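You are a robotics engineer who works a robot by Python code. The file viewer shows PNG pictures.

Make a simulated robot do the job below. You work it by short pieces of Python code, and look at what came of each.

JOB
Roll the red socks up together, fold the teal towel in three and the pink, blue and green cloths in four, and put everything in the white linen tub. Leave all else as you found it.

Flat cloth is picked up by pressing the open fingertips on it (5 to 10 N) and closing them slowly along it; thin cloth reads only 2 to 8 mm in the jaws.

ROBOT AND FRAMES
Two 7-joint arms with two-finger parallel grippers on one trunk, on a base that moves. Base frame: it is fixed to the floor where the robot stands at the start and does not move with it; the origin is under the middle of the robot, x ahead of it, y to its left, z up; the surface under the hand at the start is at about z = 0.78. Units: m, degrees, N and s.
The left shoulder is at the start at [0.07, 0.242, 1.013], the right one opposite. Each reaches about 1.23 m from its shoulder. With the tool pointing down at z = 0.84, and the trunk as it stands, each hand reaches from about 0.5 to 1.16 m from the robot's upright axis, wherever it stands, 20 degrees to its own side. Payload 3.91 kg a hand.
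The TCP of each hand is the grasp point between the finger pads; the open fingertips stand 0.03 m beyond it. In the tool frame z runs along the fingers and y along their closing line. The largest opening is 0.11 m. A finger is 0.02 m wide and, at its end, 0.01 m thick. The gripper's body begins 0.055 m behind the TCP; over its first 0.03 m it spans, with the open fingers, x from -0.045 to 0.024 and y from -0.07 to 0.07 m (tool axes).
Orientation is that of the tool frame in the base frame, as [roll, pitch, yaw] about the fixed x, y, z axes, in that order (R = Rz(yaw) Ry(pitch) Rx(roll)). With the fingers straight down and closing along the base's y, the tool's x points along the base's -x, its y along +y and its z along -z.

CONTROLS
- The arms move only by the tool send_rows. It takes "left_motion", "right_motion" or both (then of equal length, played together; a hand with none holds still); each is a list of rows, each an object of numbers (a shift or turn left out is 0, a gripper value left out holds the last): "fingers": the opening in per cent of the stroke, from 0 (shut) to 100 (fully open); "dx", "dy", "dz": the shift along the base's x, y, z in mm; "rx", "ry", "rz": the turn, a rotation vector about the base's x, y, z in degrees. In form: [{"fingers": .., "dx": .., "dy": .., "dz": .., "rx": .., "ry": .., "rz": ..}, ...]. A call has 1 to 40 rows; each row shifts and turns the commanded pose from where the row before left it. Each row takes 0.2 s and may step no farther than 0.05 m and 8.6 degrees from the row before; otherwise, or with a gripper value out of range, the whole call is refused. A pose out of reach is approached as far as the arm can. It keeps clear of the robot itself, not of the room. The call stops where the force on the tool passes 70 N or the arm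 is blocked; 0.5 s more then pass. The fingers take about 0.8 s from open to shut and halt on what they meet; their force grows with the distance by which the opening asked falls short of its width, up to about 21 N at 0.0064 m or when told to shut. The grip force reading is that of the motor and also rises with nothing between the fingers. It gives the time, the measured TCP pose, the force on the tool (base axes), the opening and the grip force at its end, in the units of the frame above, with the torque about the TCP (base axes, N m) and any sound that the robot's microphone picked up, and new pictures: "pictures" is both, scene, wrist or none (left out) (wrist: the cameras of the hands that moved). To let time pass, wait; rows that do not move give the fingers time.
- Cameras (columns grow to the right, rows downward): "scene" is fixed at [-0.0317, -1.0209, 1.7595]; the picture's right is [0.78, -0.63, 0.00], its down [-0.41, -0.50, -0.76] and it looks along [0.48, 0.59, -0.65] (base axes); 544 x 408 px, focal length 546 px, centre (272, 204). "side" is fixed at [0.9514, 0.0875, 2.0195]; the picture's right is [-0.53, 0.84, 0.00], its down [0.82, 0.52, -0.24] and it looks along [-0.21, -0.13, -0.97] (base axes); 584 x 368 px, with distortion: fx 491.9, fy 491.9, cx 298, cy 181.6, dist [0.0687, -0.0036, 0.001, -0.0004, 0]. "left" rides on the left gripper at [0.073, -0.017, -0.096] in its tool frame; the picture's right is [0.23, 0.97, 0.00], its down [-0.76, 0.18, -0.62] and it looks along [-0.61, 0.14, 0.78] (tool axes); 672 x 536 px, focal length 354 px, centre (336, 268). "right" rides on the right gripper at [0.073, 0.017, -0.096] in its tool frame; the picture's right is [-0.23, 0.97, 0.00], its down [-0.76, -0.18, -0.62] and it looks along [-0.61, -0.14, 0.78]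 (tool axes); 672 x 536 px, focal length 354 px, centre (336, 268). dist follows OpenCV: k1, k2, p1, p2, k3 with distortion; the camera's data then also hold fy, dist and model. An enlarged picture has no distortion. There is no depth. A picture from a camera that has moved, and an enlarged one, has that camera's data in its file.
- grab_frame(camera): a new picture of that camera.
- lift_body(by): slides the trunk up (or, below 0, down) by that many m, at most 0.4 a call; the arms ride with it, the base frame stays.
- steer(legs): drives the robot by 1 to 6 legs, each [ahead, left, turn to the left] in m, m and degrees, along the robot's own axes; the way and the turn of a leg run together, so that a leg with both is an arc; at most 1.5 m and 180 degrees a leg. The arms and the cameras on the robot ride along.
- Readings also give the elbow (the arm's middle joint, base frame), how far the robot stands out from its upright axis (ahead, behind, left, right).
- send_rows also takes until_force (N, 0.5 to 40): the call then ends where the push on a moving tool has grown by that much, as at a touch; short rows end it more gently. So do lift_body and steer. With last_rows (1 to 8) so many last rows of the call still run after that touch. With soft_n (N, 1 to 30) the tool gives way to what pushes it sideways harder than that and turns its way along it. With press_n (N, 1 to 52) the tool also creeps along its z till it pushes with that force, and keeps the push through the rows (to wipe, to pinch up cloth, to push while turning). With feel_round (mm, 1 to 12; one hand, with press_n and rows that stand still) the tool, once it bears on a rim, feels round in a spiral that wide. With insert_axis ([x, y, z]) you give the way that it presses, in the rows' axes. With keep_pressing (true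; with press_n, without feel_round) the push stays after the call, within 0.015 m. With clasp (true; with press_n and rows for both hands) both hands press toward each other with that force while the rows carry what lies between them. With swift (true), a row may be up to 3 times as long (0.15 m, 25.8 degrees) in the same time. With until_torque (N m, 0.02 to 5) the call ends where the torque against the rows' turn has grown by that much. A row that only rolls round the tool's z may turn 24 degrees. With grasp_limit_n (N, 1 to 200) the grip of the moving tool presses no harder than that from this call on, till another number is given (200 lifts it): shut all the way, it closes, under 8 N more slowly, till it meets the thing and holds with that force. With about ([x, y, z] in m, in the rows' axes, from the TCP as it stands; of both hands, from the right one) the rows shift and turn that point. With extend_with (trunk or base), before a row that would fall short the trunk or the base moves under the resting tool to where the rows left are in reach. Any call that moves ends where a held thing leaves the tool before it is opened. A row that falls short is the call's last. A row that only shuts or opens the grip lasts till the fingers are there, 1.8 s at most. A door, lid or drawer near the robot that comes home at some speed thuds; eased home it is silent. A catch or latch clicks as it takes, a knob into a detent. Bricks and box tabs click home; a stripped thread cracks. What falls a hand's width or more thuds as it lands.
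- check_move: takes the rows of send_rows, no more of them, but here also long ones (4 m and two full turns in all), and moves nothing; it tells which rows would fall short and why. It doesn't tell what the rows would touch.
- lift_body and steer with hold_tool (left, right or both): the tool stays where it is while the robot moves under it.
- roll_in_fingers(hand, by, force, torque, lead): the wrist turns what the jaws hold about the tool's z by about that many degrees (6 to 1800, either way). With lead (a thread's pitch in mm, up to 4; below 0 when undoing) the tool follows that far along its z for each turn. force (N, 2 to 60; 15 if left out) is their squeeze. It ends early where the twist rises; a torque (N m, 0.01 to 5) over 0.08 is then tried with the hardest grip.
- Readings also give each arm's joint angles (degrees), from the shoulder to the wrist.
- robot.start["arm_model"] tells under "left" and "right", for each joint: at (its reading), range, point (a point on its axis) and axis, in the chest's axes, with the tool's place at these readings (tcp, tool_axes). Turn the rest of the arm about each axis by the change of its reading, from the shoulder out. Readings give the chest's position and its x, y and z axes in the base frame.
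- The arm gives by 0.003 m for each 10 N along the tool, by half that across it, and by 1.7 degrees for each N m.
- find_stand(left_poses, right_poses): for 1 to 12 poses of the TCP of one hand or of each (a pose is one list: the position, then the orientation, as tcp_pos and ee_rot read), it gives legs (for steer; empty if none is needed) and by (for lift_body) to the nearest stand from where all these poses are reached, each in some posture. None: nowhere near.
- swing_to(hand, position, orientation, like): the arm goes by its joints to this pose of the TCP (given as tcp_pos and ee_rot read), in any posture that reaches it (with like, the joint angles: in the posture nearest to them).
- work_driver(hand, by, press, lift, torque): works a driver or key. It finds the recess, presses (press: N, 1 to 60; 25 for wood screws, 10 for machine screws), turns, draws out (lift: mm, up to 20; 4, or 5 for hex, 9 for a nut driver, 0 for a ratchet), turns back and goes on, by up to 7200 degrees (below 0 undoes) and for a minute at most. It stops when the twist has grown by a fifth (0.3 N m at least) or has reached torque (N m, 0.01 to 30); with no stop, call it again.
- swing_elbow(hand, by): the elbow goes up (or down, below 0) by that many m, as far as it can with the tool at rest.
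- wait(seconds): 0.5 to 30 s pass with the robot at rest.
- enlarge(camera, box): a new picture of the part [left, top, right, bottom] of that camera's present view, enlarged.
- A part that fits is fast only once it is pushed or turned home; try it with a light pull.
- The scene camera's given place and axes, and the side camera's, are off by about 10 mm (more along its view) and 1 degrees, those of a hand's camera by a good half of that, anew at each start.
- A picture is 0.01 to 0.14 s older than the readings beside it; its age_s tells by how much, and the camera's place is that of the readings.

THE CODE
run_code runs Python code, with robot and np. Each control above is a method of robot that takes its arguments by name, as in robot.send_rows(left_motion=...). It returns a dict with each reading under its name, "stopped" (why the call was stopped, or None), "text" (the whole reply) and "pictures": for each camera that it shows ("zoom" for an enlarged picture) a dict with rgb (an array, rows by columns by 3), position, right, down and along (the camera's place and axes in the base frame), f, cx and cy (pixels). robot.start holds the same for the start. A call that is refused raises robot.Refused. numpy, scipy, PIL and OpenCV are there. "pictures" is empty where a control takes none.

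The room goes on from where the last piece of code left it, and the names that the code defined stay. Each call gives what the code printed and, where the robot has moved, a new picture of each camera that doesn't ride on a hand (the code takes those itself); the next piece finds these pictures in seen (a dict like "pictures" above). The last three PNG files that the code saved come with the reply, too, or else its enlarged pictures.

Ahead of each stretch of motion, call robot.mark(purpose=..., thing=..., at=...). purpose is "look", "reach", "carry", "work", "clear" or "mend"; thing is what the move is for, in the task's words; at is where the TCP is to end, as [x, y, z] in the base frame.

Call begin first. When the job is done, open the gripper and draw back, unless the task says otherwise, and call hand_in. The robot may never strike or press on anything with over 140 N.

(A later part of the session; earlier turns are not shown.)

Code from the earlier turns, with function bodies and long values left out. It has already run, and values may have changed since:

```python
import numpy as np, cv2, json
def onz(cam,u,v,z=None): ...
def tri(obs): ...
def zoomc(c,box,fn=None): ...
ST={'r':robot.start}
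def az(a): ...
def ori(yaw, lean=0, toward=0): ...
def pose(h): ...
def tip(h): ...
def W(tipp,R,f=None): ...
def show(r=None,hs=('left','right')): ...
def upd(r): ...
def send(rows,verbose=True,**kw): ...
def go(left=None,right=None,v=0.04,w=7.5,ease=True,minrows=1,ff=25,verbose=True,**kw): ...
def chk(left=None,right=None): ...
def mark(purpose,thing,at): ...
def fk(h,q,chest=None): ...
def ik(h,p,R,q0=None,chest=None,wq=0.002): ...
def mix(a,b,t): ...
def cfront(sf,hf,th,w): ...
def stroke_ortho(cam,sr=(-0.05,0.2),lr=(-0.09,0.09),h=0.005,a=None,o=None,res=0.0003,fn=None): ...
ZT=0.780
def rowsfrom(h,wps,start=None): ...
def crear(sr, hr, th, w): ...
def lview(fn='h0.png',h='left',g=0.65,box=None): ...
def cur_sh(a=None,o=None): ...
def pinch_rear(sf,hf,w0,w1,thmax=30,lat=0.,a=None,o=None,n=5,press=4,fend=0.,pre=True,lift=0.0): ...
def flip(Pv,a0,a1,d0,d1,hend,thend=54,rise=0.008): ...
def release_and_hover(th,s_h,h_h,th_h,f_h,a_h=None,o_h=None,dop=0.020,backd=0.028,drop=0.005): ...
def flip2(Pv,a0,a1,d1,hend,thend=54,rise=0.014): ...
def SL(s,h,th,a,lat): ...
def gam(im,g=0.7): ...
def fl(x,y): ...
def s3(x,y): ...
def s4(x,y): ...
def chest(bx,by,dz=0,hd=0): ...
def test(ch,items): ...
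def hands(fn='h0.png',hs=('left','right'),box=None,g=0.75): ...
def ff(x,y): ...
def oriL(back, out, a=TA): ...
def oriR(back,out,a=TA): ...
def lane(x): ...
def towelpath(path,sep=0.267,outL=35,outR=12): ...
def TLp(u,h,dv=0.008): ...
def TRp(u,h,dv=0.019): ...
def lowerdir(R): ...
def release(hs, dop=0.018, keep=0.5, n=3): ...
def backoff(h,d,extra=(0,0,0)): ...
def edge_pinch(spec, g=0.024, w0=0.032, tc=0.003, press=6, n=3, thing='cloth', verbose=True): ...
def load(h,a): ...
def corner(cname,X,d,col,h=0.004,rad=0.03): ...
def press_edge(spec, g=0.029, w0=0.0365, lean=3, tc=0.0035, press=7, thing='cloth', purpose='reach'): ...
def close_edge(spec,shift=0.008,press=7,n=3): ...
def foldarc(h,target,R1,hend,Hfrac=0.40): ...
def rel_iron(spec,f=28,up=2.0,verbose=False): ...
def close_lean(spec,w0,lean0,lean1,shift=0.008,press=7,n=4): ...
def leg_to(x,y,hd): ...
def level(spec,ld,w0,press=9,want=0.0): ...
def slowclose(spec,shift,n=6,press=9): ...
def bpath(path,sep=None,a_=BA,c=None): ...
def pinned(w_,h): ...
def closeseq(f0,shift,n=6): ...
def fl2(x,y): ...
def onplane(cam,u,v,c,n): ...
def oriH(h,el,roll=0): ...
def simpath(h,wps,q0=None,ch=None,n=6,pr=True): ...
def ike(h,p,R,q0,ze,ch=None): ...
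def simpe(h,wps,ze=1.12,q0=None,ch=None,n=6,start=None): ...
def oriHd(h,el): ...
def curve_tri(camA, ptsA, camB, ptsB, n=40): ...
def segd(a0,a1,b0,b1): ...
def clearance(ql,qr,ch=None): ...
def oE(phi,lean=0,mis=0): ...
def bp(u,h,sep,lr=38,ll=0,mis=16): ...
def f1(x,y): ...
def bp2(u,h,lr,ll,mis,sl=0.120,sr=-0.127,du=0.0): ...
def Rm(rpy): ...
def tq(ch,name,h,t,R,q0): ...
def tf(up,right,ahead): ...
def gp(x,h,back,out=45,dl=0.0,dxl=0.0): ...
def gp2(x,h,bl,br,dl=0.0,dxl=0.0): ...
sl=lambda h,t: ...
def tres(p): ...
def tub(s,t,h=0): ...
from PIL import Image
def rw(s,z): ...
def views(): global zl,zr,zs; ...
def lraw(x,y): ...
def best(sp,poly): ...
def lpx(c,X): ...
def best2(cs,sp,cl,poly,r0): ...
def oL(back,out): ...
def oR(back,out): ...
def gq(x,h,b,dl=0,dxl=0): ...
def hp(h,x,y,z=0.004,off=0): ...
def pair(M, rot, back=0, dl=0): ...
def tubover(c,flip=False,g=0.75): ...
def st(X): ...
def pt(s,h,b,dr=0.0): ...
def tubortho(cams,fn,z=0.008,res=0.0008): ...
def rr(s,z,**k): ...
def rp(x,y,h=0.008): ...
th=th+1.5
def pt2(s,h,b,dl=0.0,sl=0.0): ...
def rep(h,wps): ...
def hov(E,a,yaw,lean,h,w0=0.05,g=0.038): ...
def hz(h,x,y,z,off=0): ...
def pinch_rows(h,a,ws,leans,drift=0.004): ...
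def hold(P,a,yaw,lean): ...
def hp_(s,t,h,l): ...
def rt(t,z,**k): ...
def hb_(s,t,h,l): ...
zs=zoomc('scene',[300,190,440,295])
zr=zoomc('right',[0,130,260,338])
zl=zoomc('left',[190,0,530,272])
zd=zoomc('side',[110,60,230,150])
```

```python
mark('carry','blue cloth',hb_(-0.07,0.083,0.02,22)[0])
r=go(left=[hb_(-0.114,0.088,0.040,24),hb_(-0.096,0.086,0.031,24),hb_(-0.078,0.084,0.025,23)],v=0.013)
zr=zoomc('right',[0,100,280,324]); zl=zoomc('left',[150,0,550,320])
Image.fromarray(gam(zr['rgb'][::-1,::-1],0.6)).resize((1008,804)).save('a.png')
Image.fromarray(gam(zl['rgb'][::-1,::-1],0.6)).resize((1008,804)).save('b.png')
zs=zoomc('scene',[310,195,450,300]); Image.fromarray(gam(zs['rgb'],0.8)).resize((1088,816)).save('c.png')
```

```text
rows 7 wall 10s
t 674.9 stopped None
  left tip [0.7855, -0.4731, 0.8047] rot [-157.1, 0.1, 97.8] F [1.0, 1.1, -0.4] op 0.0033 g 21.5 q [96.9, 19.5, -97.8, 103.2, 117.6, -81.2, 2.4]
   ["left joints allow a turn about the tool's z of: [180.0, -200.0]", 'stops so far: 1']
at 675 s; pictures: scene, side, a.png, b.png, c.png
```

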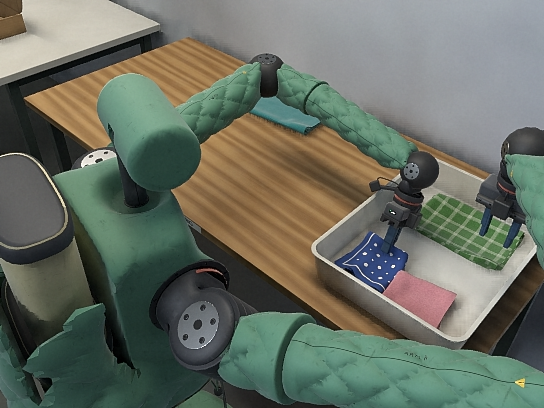

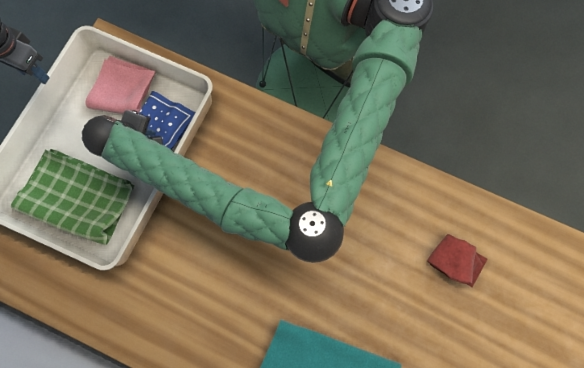

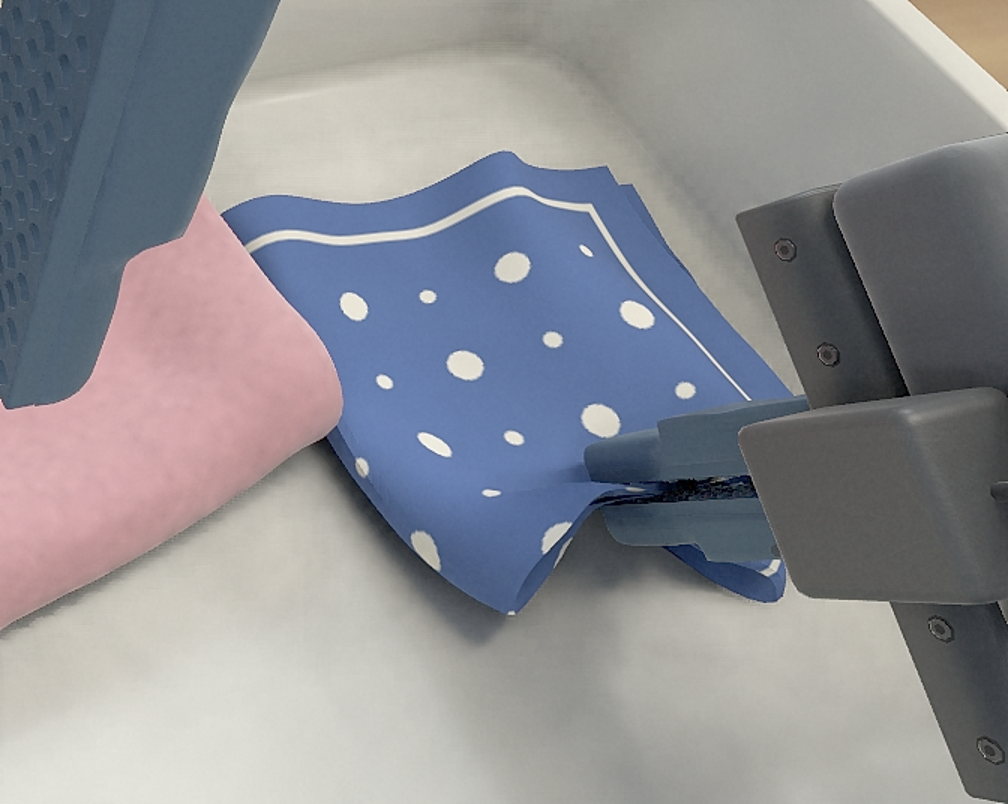

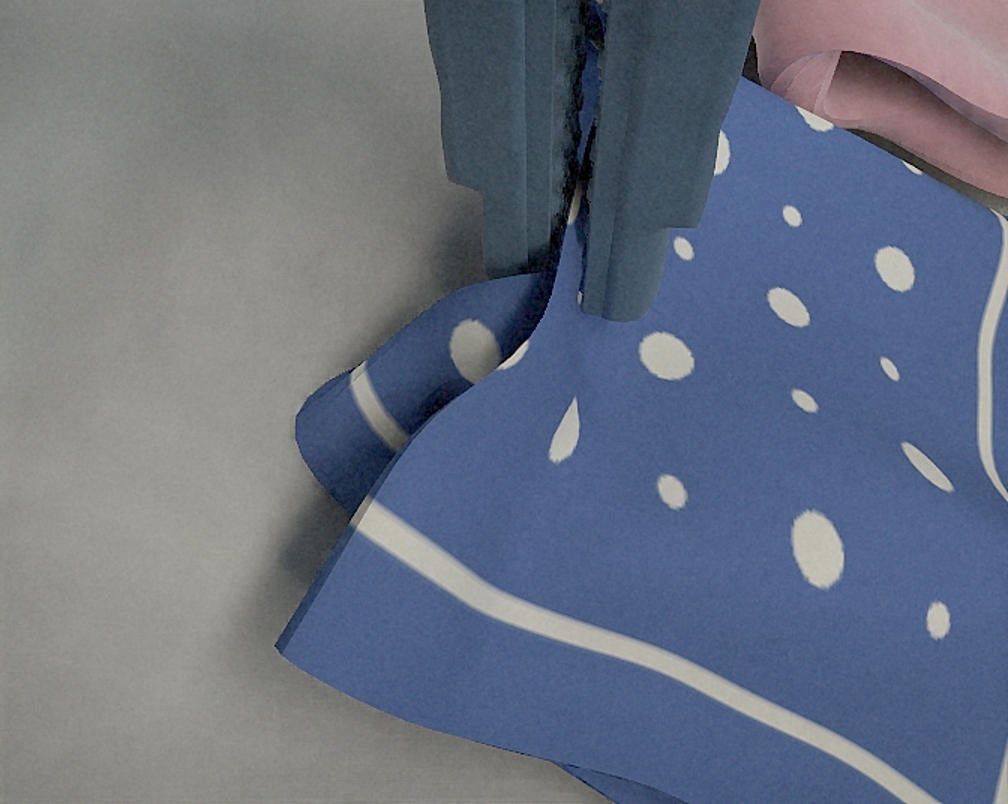

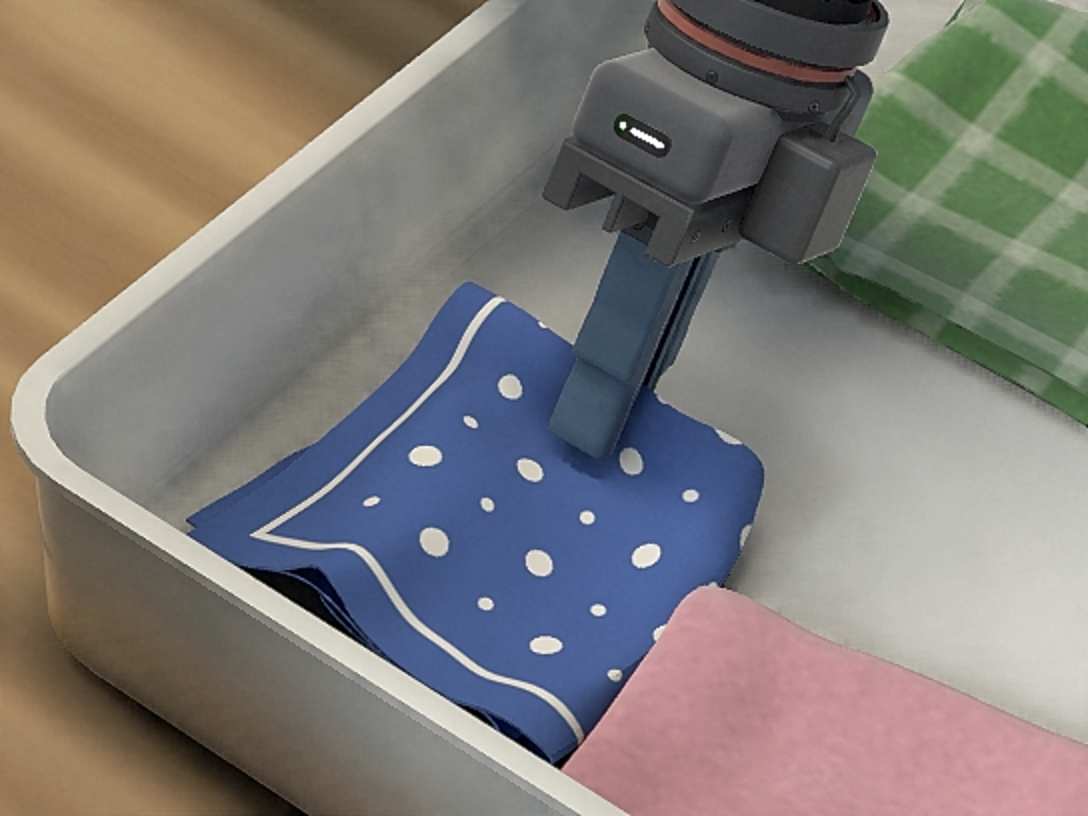

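```python
r=go(left=[hb_(-0.071,0.085,0.016,22)],v=0.01,verbose=False)
u=az(th)*1000
mark('clear','blue cloth',pose('left')[0]+0.025*az(th)+[0,0,0.04])
r=send({'left_motion':[rr(0.003,0.001,fingers=14.),rr(0.005,0.003,fingers=26.),rr(0.005,0.003,fingers=36.),dict(fingers=36.),rr(0.005,0.006),rr(0.005,0.014),rr(0.002,0.015)]})
zr=zoomc('right',[0,100,280,324]); zl=zoomc('left',[150,0,550,320])
Image.fromarray(gam(zr['rgb'][::-1,::-1],0.6)).resize((1008,804)).save('a.png')
Image.fromarray(gam(zl['rgb'][::-1,::-1],0.6)).resize((1008,804)).save('b.png')
zs=zoomc('scene',[310,195,450,300]); Image.fromarray(gam(zs['rgb'],0.8)).resize((1088,816)).save('c.png')
```

```text
rows 7 wall 4s
t 677.8 stopped None
  left tip [0.8167, -0.468, 0.8386] rot [-158.0, -0.2, 98.4] F [1.1, 0.8, -0.2] op 0.0396 g 0.1 q [99.2, 19.6, -97.1, 99.9, 119.5, -84.0, 0.4]
   ["left joints allow a turn about the tool's z of: [180.0, -200.0]", 'stops so far: 1']
at 678 s; pictures: scene, side, a.png, b.png, c.png
```

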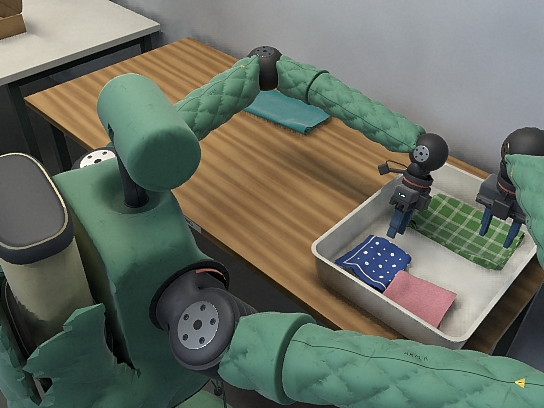

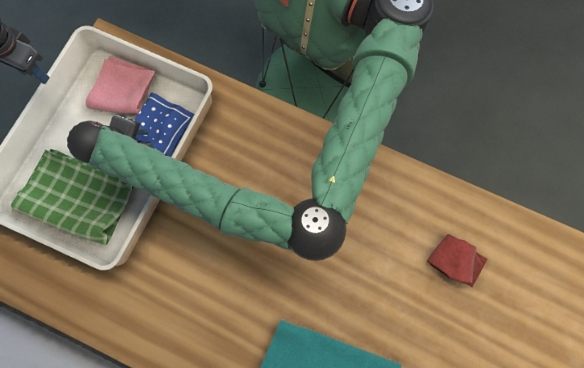

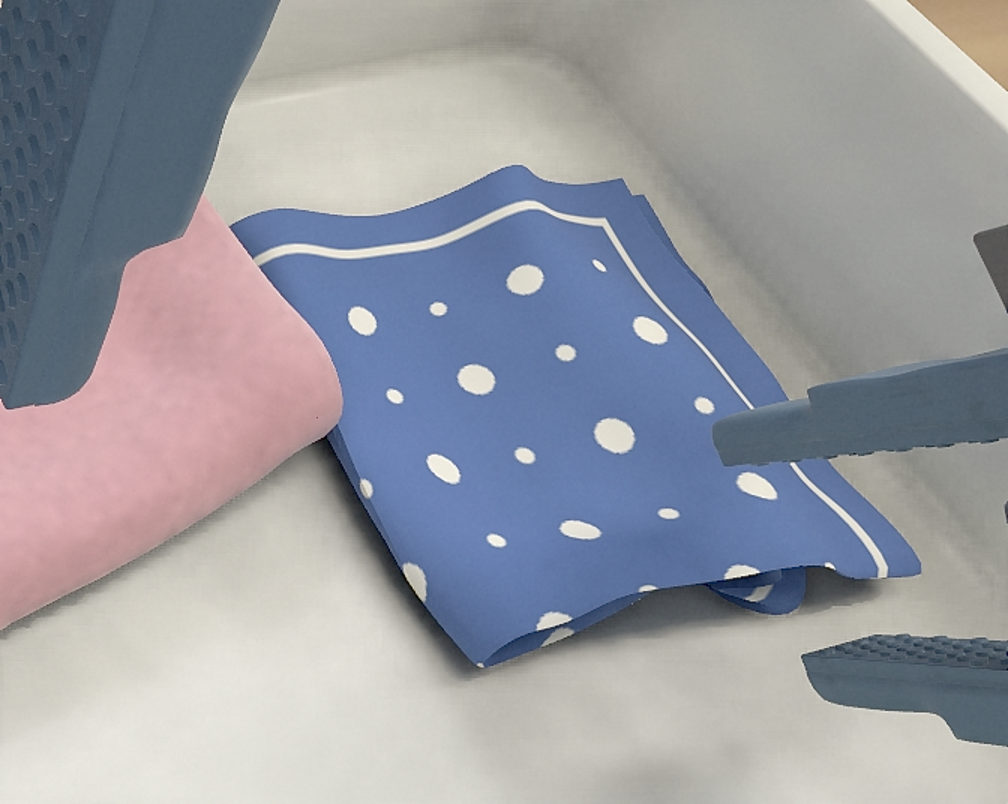

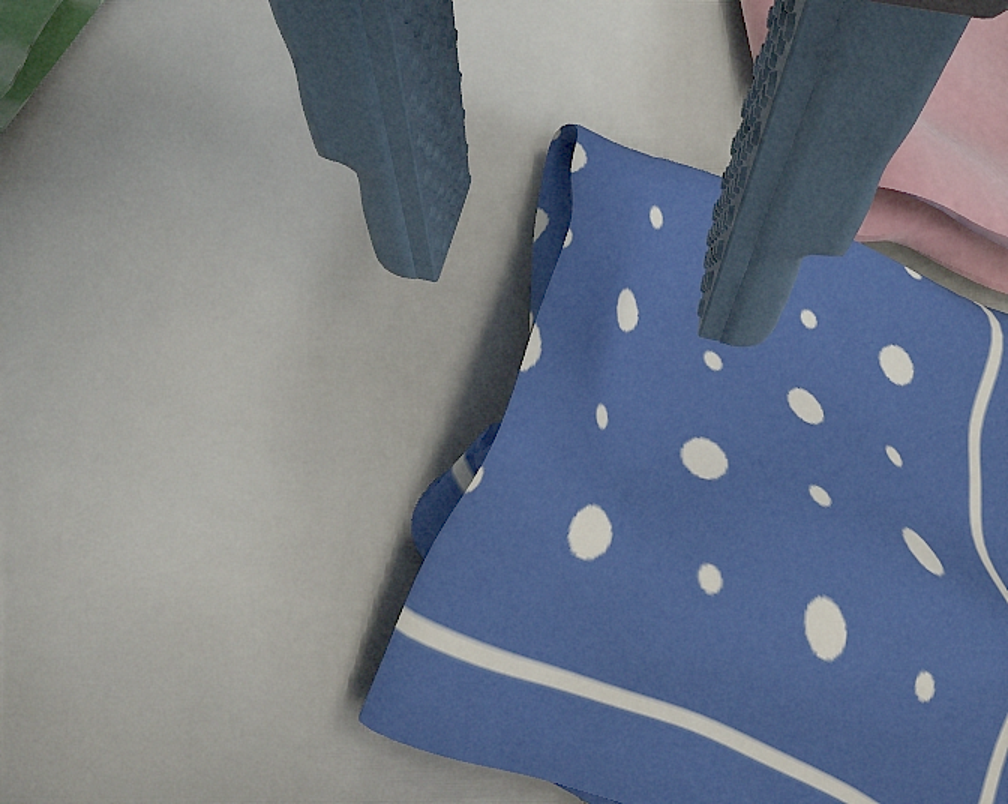

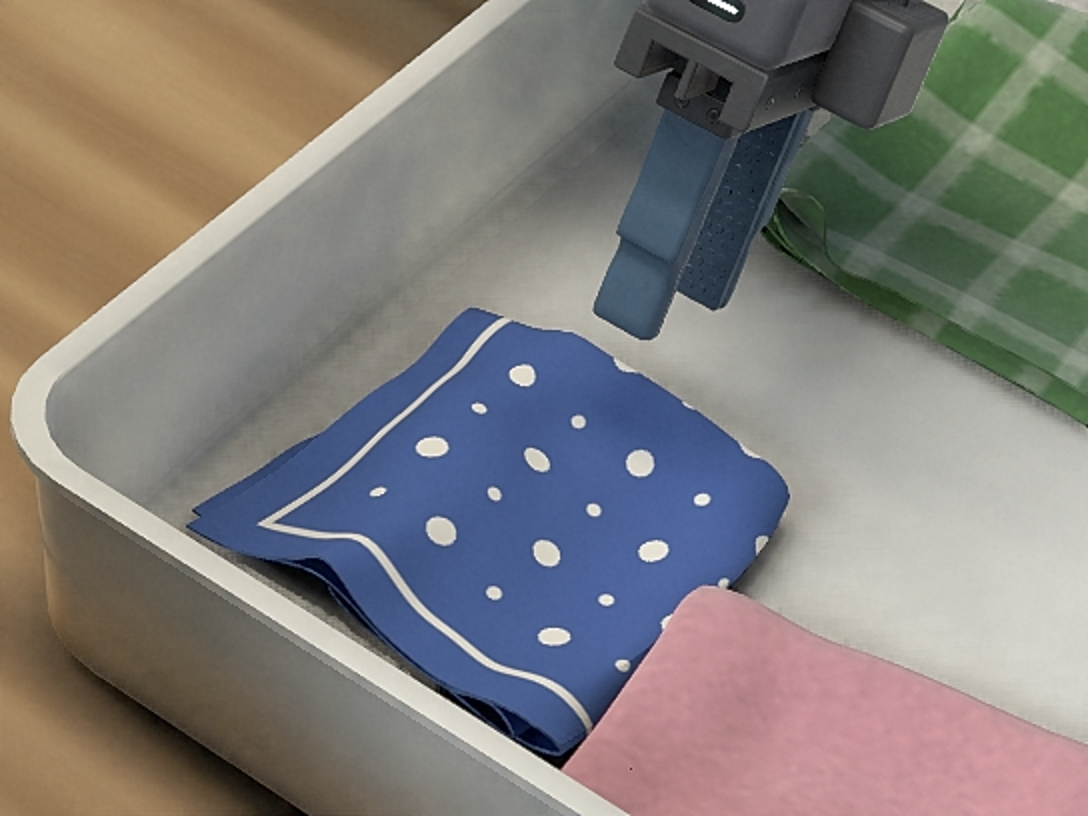

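```python
zr=zoomc('right',[30,120,190,248]); Image.fromarray(gam(zr['rgb'][::-1,::-1],0.5)).resize((1344,1072)).save('a.png')
zs=zoomc('scene',[330,245,395,298]); Image.fromarray(gam(zs['rgb'],0.5)).resize((1088,816)).save('c.png')
zd=zoomc('side',[125,85,205,150]); Image.fromarray(gam(zd['rgb'],0.55)).resize((1168,744)).save('b.png')
```

```text
at 678 s; pictures: a.png, c.png, b.png
```

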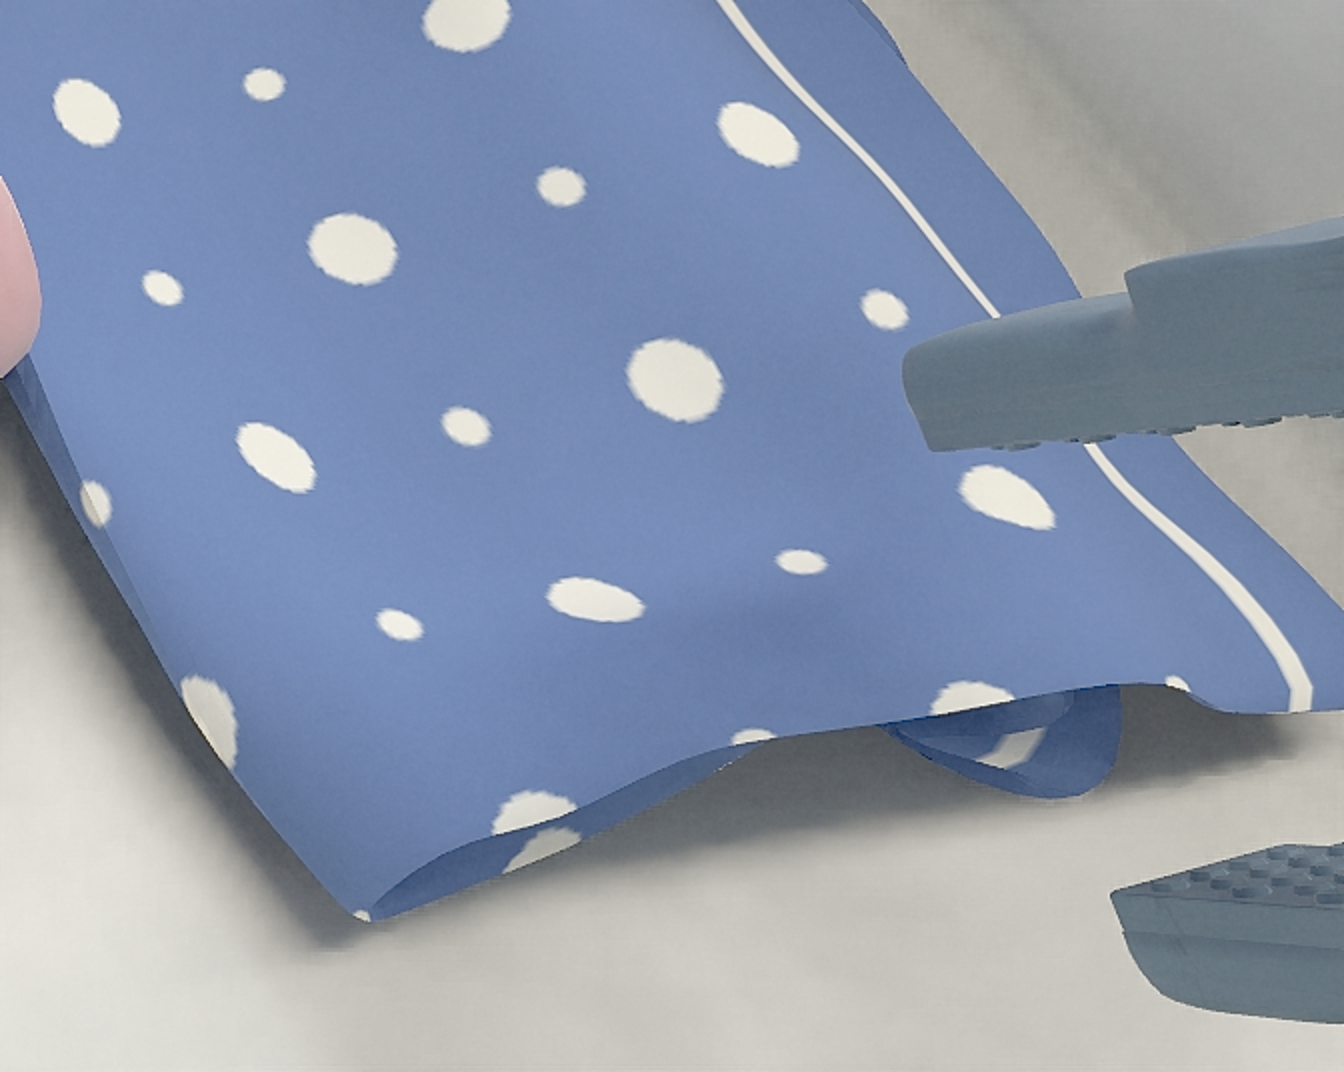

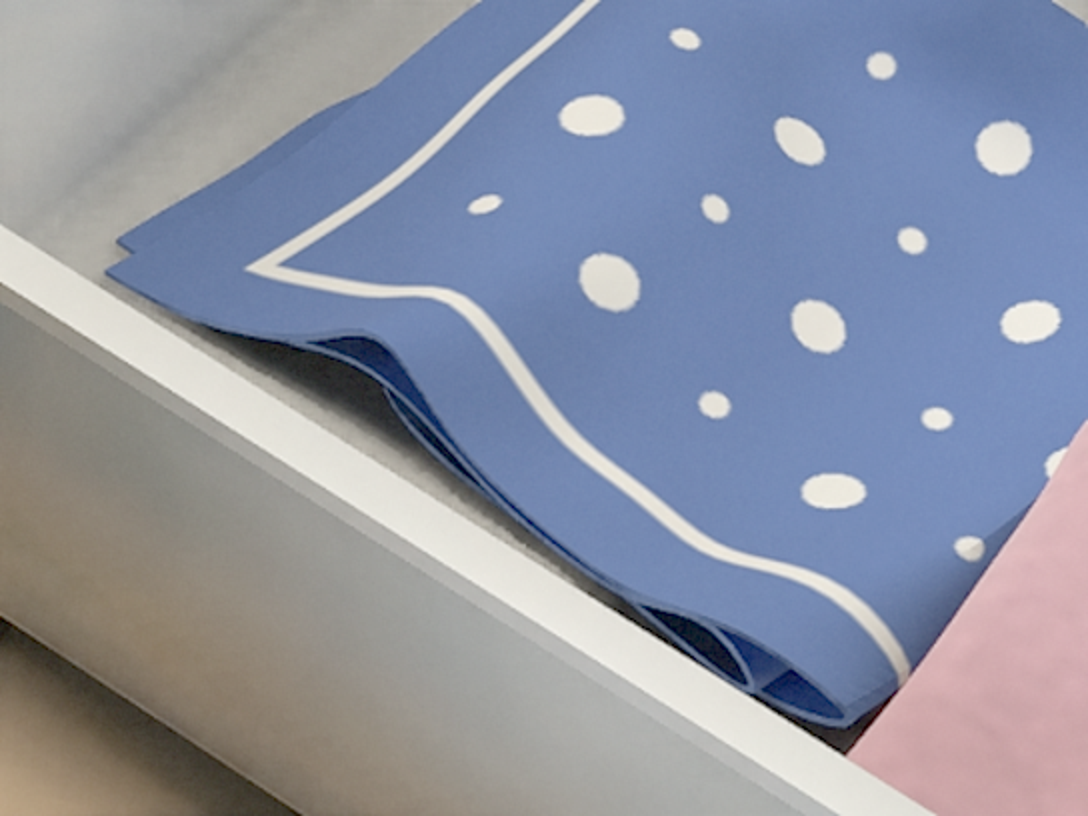

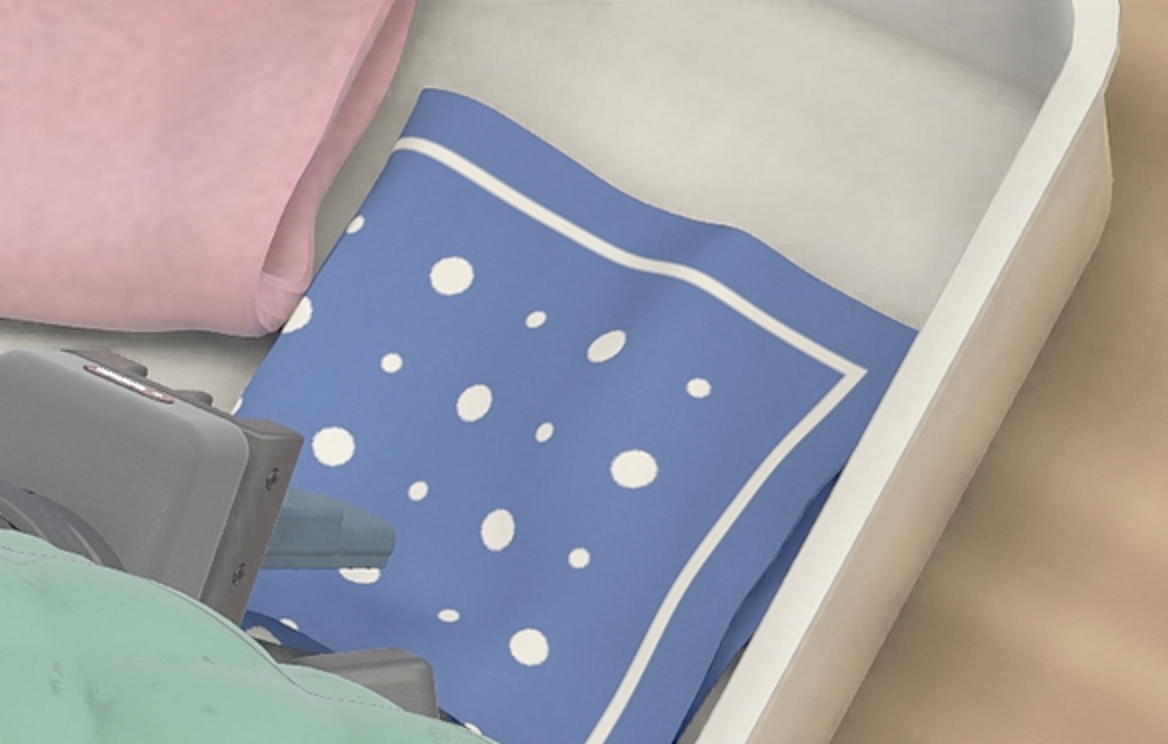

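```python
zl=zoomc('left',[250,0,500,270]); Image.fromarray(gam(zl['rgb'][::-1,::-1],0.5)).resize((1344,1072)).save('b.png')
zr=zoomc('right',[10,110,190,254]); Image.fromarray(gam(zr['rgb'][::-1,::-1],0.5)).resize((1344,1072)).save('a.png')
```

```text
at 678 s; pictures: b.png, a.png
```

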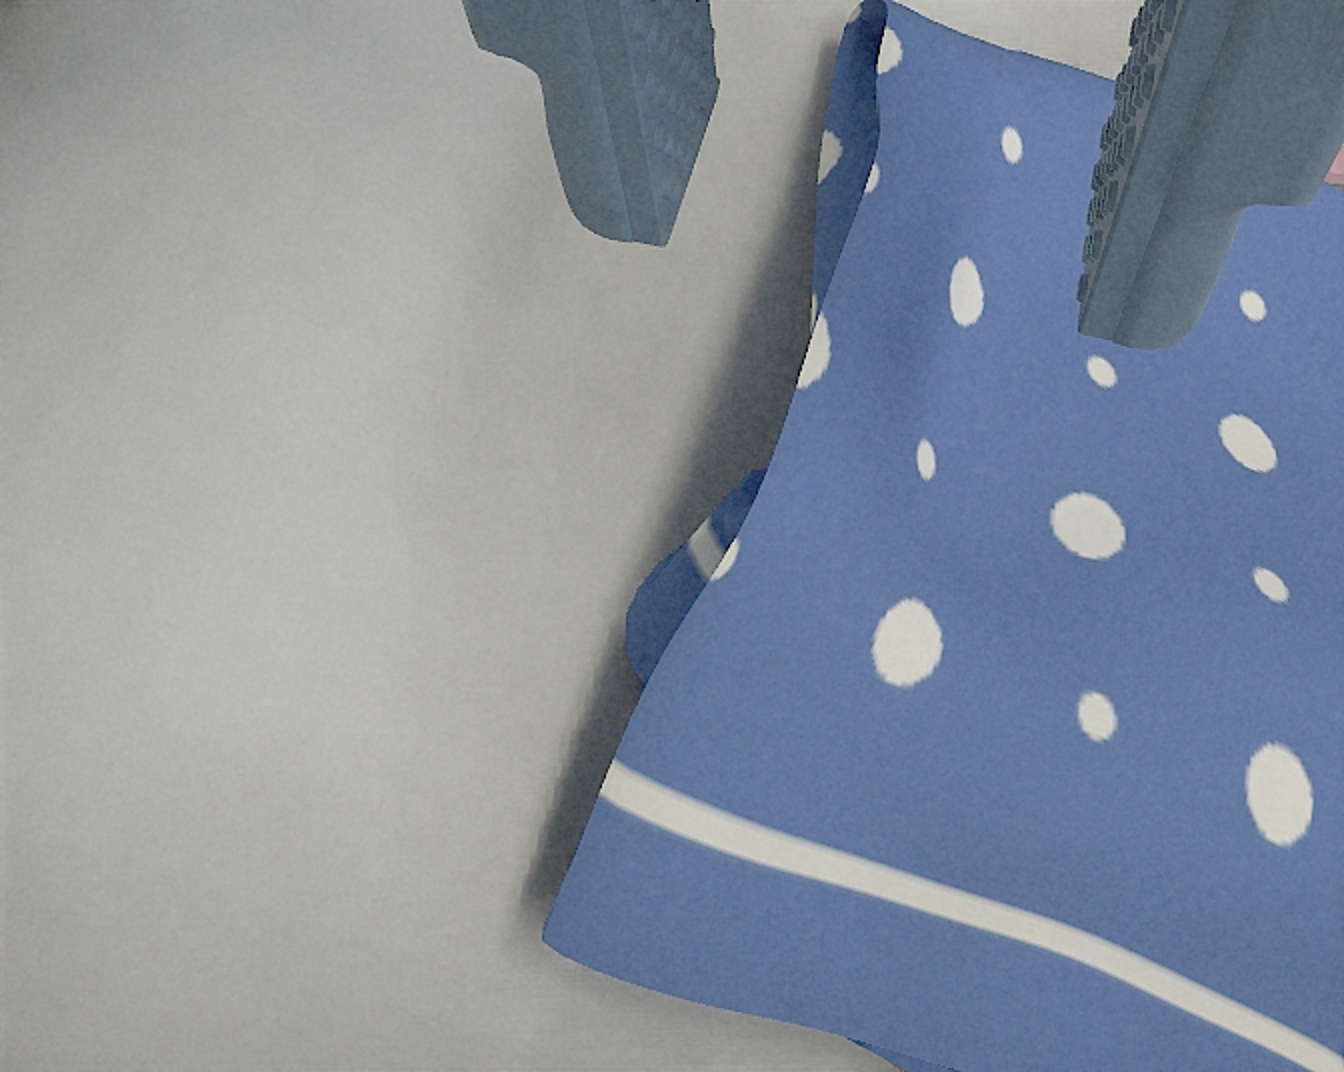

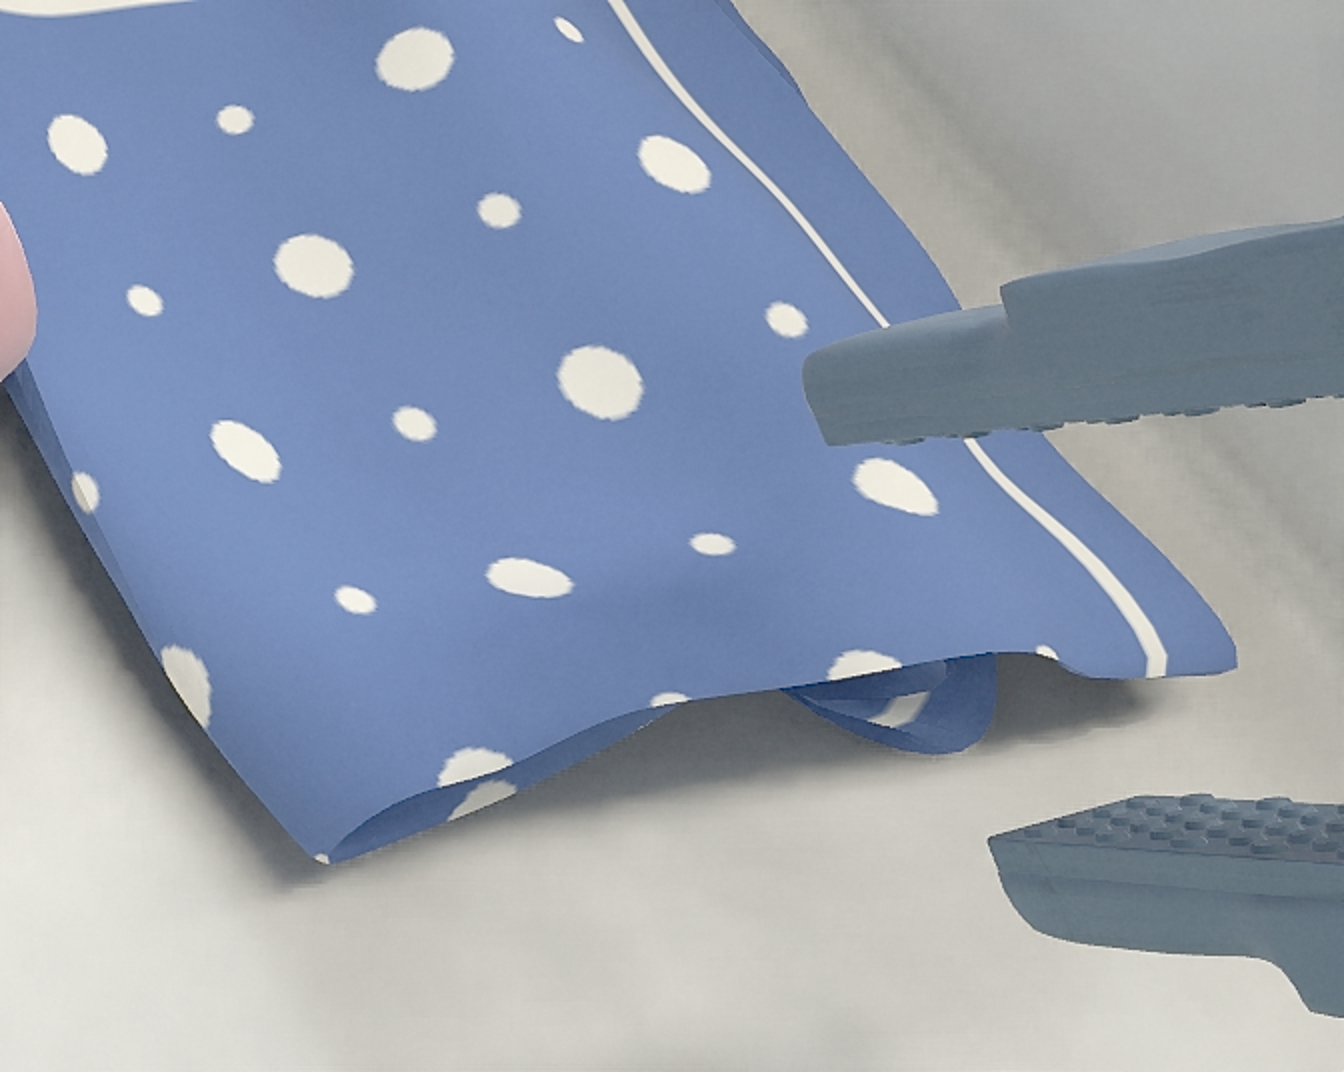

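```python
for n_,a,b in (('O',(858,8),(325,860)),('dot1',(885,50),(476,760)),('dot2',(872,178),(668,698)),('dot3',(812,352),(865,662)),('dot4',(728,560),(1046,652)),('border',(608,778),(1158,672)),('top nose',(543,937),(1236,665)),('low border',(692,542),(897,720)),('low nose',(630,610),(965,745)),('low nose2',(630,650),(992,705)),('dotA',(966,290),(530,578)),('dotB',(907,642),(895,487)),('dotC',(1088,524),(600,382))):
    X,res=tri([(zl,*fl2(*a)),(zr,*fl2(*b))]); print(n_,st(X),np.round(res[0],1))
```

```text
O [-0.0481  0.0264  0.0116] [5.  1.7]
dot1 [-0.0511  0.0417  0.0248] [3.1 1. ]
dot2 [-0.052   0.0646  0.0291] [5.2 1.7]
dot3 [-0.0504  0.0896  0.0289] [4.8 1.6]
dot4 [-0.0476  0.1138  0.0256] [6.9 2.4]
border [-0.0444  0.1353  0.0142] [6.4 2.2]
top nose [-0.0438  0.1497  0.0094] [6.3 2.2]
low border [-0.048   0.1075  0.0058] [5.1 1.8]
low nose [-0.0439  0.1163  0.0023] [5.  1.7]
low nose2 [-0.046   0.1209  0.0046] [0.6 0.2]
dotA [-0.0722  0.0672  0.0164] [5.4 1.8]
dotB [-0.0709  0.1143  0.0218] [6.8 2.6]
dotC [-0.0939  0.0918  0.0168] [6.6 2.4]
at 678 s; pictures: none, as the robot has not moved
```

```python
ql0=np.array(ST['r']['left_joint angles']); qr0=np.array(ST['r']['right_joint angles'])
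TL=np.array([1.012,0.368]); TR=np.array([1.072,0.078]); aT=-80
for b in ((0.20,-0.21,6),(0.21,-0.25,8),(0.20,-0.18,0),(0.22,-0.2,2)):
    ch=chest(b[0],b[1],0,b[2]); print(b)
    ql=ql0.copy(); qr=qr0.copy(); ql[6]=60
    for n_,a,c in (('towel',W((*(TL+0.04*az(aT)[:2]),0.79),ori(10,-20,aT)),W((*(TR-0.04*az(aT)[:2]),0.79),ori(190,-20,aT+180))),
                   ('mid',W((0.93,0.0,1.0),ori(10)),W((0.965,-0.2,1.0),ori(190))),
                   ('tub',W(tub(0.005,0.105,0.025),ori(th)),W(tub(0.005,-0.105,0.025),ori(180+th)))):
        ql,e1=ik('left',a[0],a[1],ql,ch); qr,e2=ik('right',c[0],c[1],qr,ch)
        print('  ',n_,'%.2f %.2f'%(e1,e2),np.round(ql).astype(int).tolist(),np.round(fk('left',ql,ch)[2][3],2),np.round(qr).astype(int).tolist(),np.round(fk('right',qr,ch)[2][3],2),round(clearance(ql,qr,ch),3))
    tq(ch,'socks','left',(0.64,0.335,0.80),ori(0),ql); tq(ch,'sockput','left',tub(-0.2,0.1,0.03),ori(-90+th),ql)
zs=zoomc('scene',[225,70,345,150]); Image.fromarray(gam(zs['rgb'],0.8)).resize((1088,816)).save('c.png')
```

```text
(0.2, -0.21, 6)
   towel 0.00 0.00 [94, 58, -98, 80, 111, -77, 23] [0.52 0.51 1.03] [96, 4, -102, 64, -67, 66, 51] [ 0.83 -0.39  1.06] 0.278
   mid 0.00 0.00 [114, 39, -100, 101, 110, -92, 65] [0.62 0.39 1.19] [118, 32, -106, 97, -66, 87, 58] [ 0.75 -0.65  1.23] 0.203
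   tub 0.00 0.00 [103, -2, -102, 91, 103, -78, 92] [0.78 0.04 1.12] [114, 77, -115, 114, -86, 86, 33] [ 0.49 -0.95  1.06] 0.21
  socks     left  0.00 [102, 92, -101, 132, 90, -91, 33] elb [0.2  0.58 1.01]
  sockput   left  0.00 [101, -5, -96, 109, 98, -80, 26] elb [0.78 0.01 1.11]
(0.21, -0.25, 8)
   towel 0.00 0.00 [94, 56, -98, 77, 112, -79, 20] [0.51 0.47 1.03] [96, 3, -102, 63, -67, 66, 53] [ 0.85 -0.4   1.06] 0.278
   mid 0.00 0.00 [114, 40, -100, 102, 109, -92, 62] [0.6  0.37 1.19] [118, 31, -106, 98, -66, 87, 61] [ 0.77 -0.66  1.24] 0.203
   tub 0.00 0.00 [102, 0, -102, 95, 102, -78, 92] [0.77 0.04 1.12] [114, 78, -115, 117, -87, 86, 38] [ 0.52 -0.98  1.06] 0.21
  socks     left  0.00 [102, 93, -101, 129, 90, -91, 28] elb [0.18 0.54 1.01]
  sockput   left  0.00 [101, -3, -96, 114, 98, -80, 26] elb [0.78 0.01 1.11]
(0.2, -0.18, 0)
   towel 0.00 0.00 [95, 66, -99, 86, 110, -76, 27] [0.53 0.54 1.03] [95, -1, -101, 61, -66, 67, 48] [ 0.81 -0.37  1.05] 0.278
   mid 0.00 0.00 [115, 44, -100, 105, 109, -93, 70] [0.65 0.41 1.18] [117, 27, -104, 95, -66, 87, 54] [ 0.72 -0.63  1.23] 0.203
   tub 0.00 0.00 [102, 2, -102, 92, 102, -78, 95] [0.8  0.05 1.12] [113, 70, -116, 109, -84, 83, 29] [ 0.48 -0.92  1.08] 0.21
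  socks     left  0.00 [100, 100, -98, 136, 90, -92, 36] elb [0.22 0.6  1.  ]
  sockput   left  0.00 [101, -3, -96, 109, 98, -80, 29] elb [0.8  0.   1.11]
(0.22, -0.2, 2)
   towel 0.00 0.00 [95, 65, -99, 87, 110, -77, 26] [0.52 0.53 1.03] [96, 1, -102, 65, -67, 66, 52] [ 0.84 -0.39  1.06] 0.278
   mid 0.00 0.00 [115, 44, -100, 107, 109, -93, 69] [0.64 0.41 1.18] [118, 28, -105, 98, -66, 86, 58] [ 0.75 -0.65  1.24] 0.203
   tub 0.00 0.00 [102, 2, -102, 95, 102, -78, 96] [0.81 0.05 1.12] [113, 74, -116, 114, -85, 84, 32] [ 0.49 -0.94  1.07] 0.21
  socks     left  0.00 [100, 100, -98, 136, 90, -93, 34] elb [0.2  0.58 1.  ]
  sockput   left  0.00 [101, -3, -96, 112, 98, -80, 30] elb [ 0.81 -0.    1.11]
at 678 s; pictures: c.png
```

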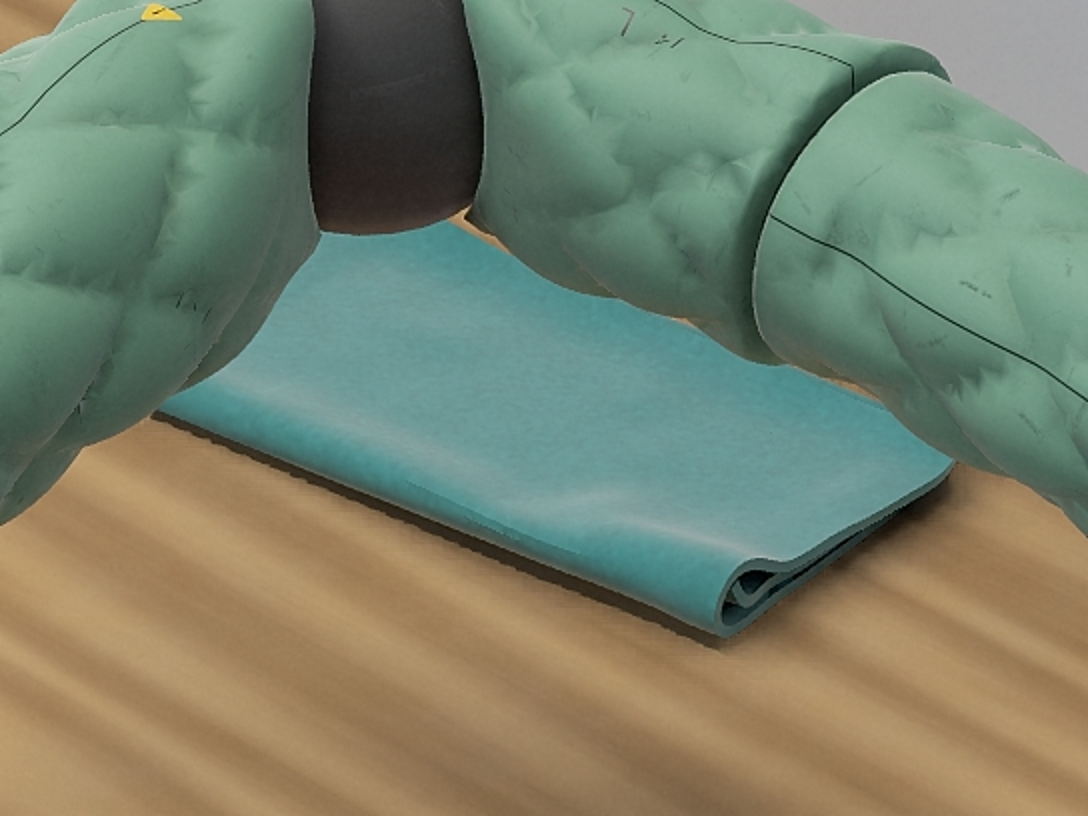

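```python
B2=(0.20,-0.21,5.0)
wl=[W(tub(-0.03,0.095,0.15),ori(-75,14,th),40),W((0.90,-0.26,0.985),ori(-35),50)]
wr=[W((0.85,-0.66,0.985),ori(186),42),W((0.91,-0.52,0.985),ori(180),50)]
assert 'every row' in chk(wl,wr)['text']
mark('reach','teal towel',(1.02,0.33,0.87))
r=go(left=wl,right=wr,v=0.045,w=8.2); assert not r['stopped']
r=upd(robot.steer(legs=[leg_to(*B2)])); show(r); print(r['robot x, y, heading']); assert not r['stopped']
w0=0.064; g=0.047
aL,aR=-81.0,99.5
wl=[W((0.96,0.20,0.93),ori(-5,-4,aL),55),hov(TL,aL,aL+90,9,0.09,w0,g),hov(TL,aL,aL+90,9,0.06,w0,g)]
wr=[W((1.0,-0.04,0.93),ori(189,-4,aR),55),hov(TR,aR,aR+90,9,0.09,w0,g),hov(TR,aR,aR+90,9,0.06,w0,g)]
for k in range(1,4):
    ql=simpath('left',wl[:k],pr=False); qr=simpath('right',wr[:k],pr=False)
    print(np.round(ql).astype(int).tolist(),np.round(fk('left',ql)[2][3],2),np.round(qr).astype(int).tolist(),np.round(fk('right',qr)[2][3],2),round(clearance(ql,qr),3))
assert 'every row' in chk(wl,wr)['text']
r=go(left=wl,right=wr,v=0.042); print(r['left_elbow'],r['right_elbow'])
hands('a.png')
tubortho([zoomc('side',[0,10,250,280])],'b.png',z=0.015)
```

```text
check 9 every row is in reach
rows 9 wall 2s
t 681.1 stopped None
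  left tip [0.8997, -0.2594, 0.9854] rot [179.7, 0.2, 144.8] F [0.1, 0.5, 0.0] op 0.0555 g 0.0 q [118.6, 38.0, -103.7, 108.1, 111.7, -87.3, 36.6]
  right tip [0.9092, -0.5205, 0.9847] rot [180.0, -0.1, 0.1] F [0.5, 0.1, -0.7] op 0.0555 g 0.1 q [120.7, 41.2, -108.1, 105.1, -67.9, 86.8, 54.8]
   ["left joints allow a turn about the tool's z of: [210.0, -160.0]", "right joints allow a turn about the tool's z of: [130.0, -230.0]", 'stops so far: 1']
t 682.8 stopped None
  left tip [0.8963, -0.0471, 0.9854] rot [179.7, 0.2, 154.8] F [0.0, 0.5, -0.2] op 0.0555 g 0.1 q [118.5, 37.9, -103.6, 108.2, 111.7, -87.3, 36.6]
  right tip [0.952, -0.3024, 0.9854] rot [-180.0, 0.2, 10.1] F [0.8, 0.0, 0.0] op 0.0555 g 0.0 q [120.7, 41.1, -108.1, 104.9, -67.7, 87.1, 54.7]
[0.2032, -0.2118, 5.3]
[115, 54, -109, 97, 107, -86, 31] [0.53 0.48 1.15] [111, 15, -106, 84, -66, 80, 61] [ 0.8  -0.51  1.2 ] 0.256
[109, 57, -111, 81, 109, -83, 25] [0.52 0.49 1.11] [103, 0, -104, 61, -66, 77, 53] [ 0.82 -0.37  1.13] 0.294
[107, 57, -111, 81, 108, -81, 25] [0.52 0.49 1.1 ] [102, 0, -105, 61, -67, 75, 53] [ 0.82 -0.37  1.11] 0.294
check 13 every row is in reach
rows 14 wall 3s
t 686.8 stopped None
  left tip [1.0147, 0.3536, 0.8396] rot [-170.7, 0.1, -171.1] F [0.4, 0.3, -0.2] op 0.0644 g 0.1 q [107.7, 58.0, -110.2, 83.2, 107.7, -81.4, 26.0]
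  right tip [1.07, 0.093, 0.8398] rot [-171.3, 0.1, 9.5] F [0.5, 0.4, -0.1] op 0.0644 g 0.0 q [102.5, 1.8, -105.1, 64.0, -67.4, 75.0, 54.2]
   ["left joints allow a turn about the tool's z of: [200.0, -150.0]", "right joints allow a turn about the tool's z of: [140.0, -220.0]", 'stops so far: 1']
[0.512, 0.502, 1.098] [0.82, -0.379, 1.122]
at 687 s; pictures: scene, side, a.png, b.png
```

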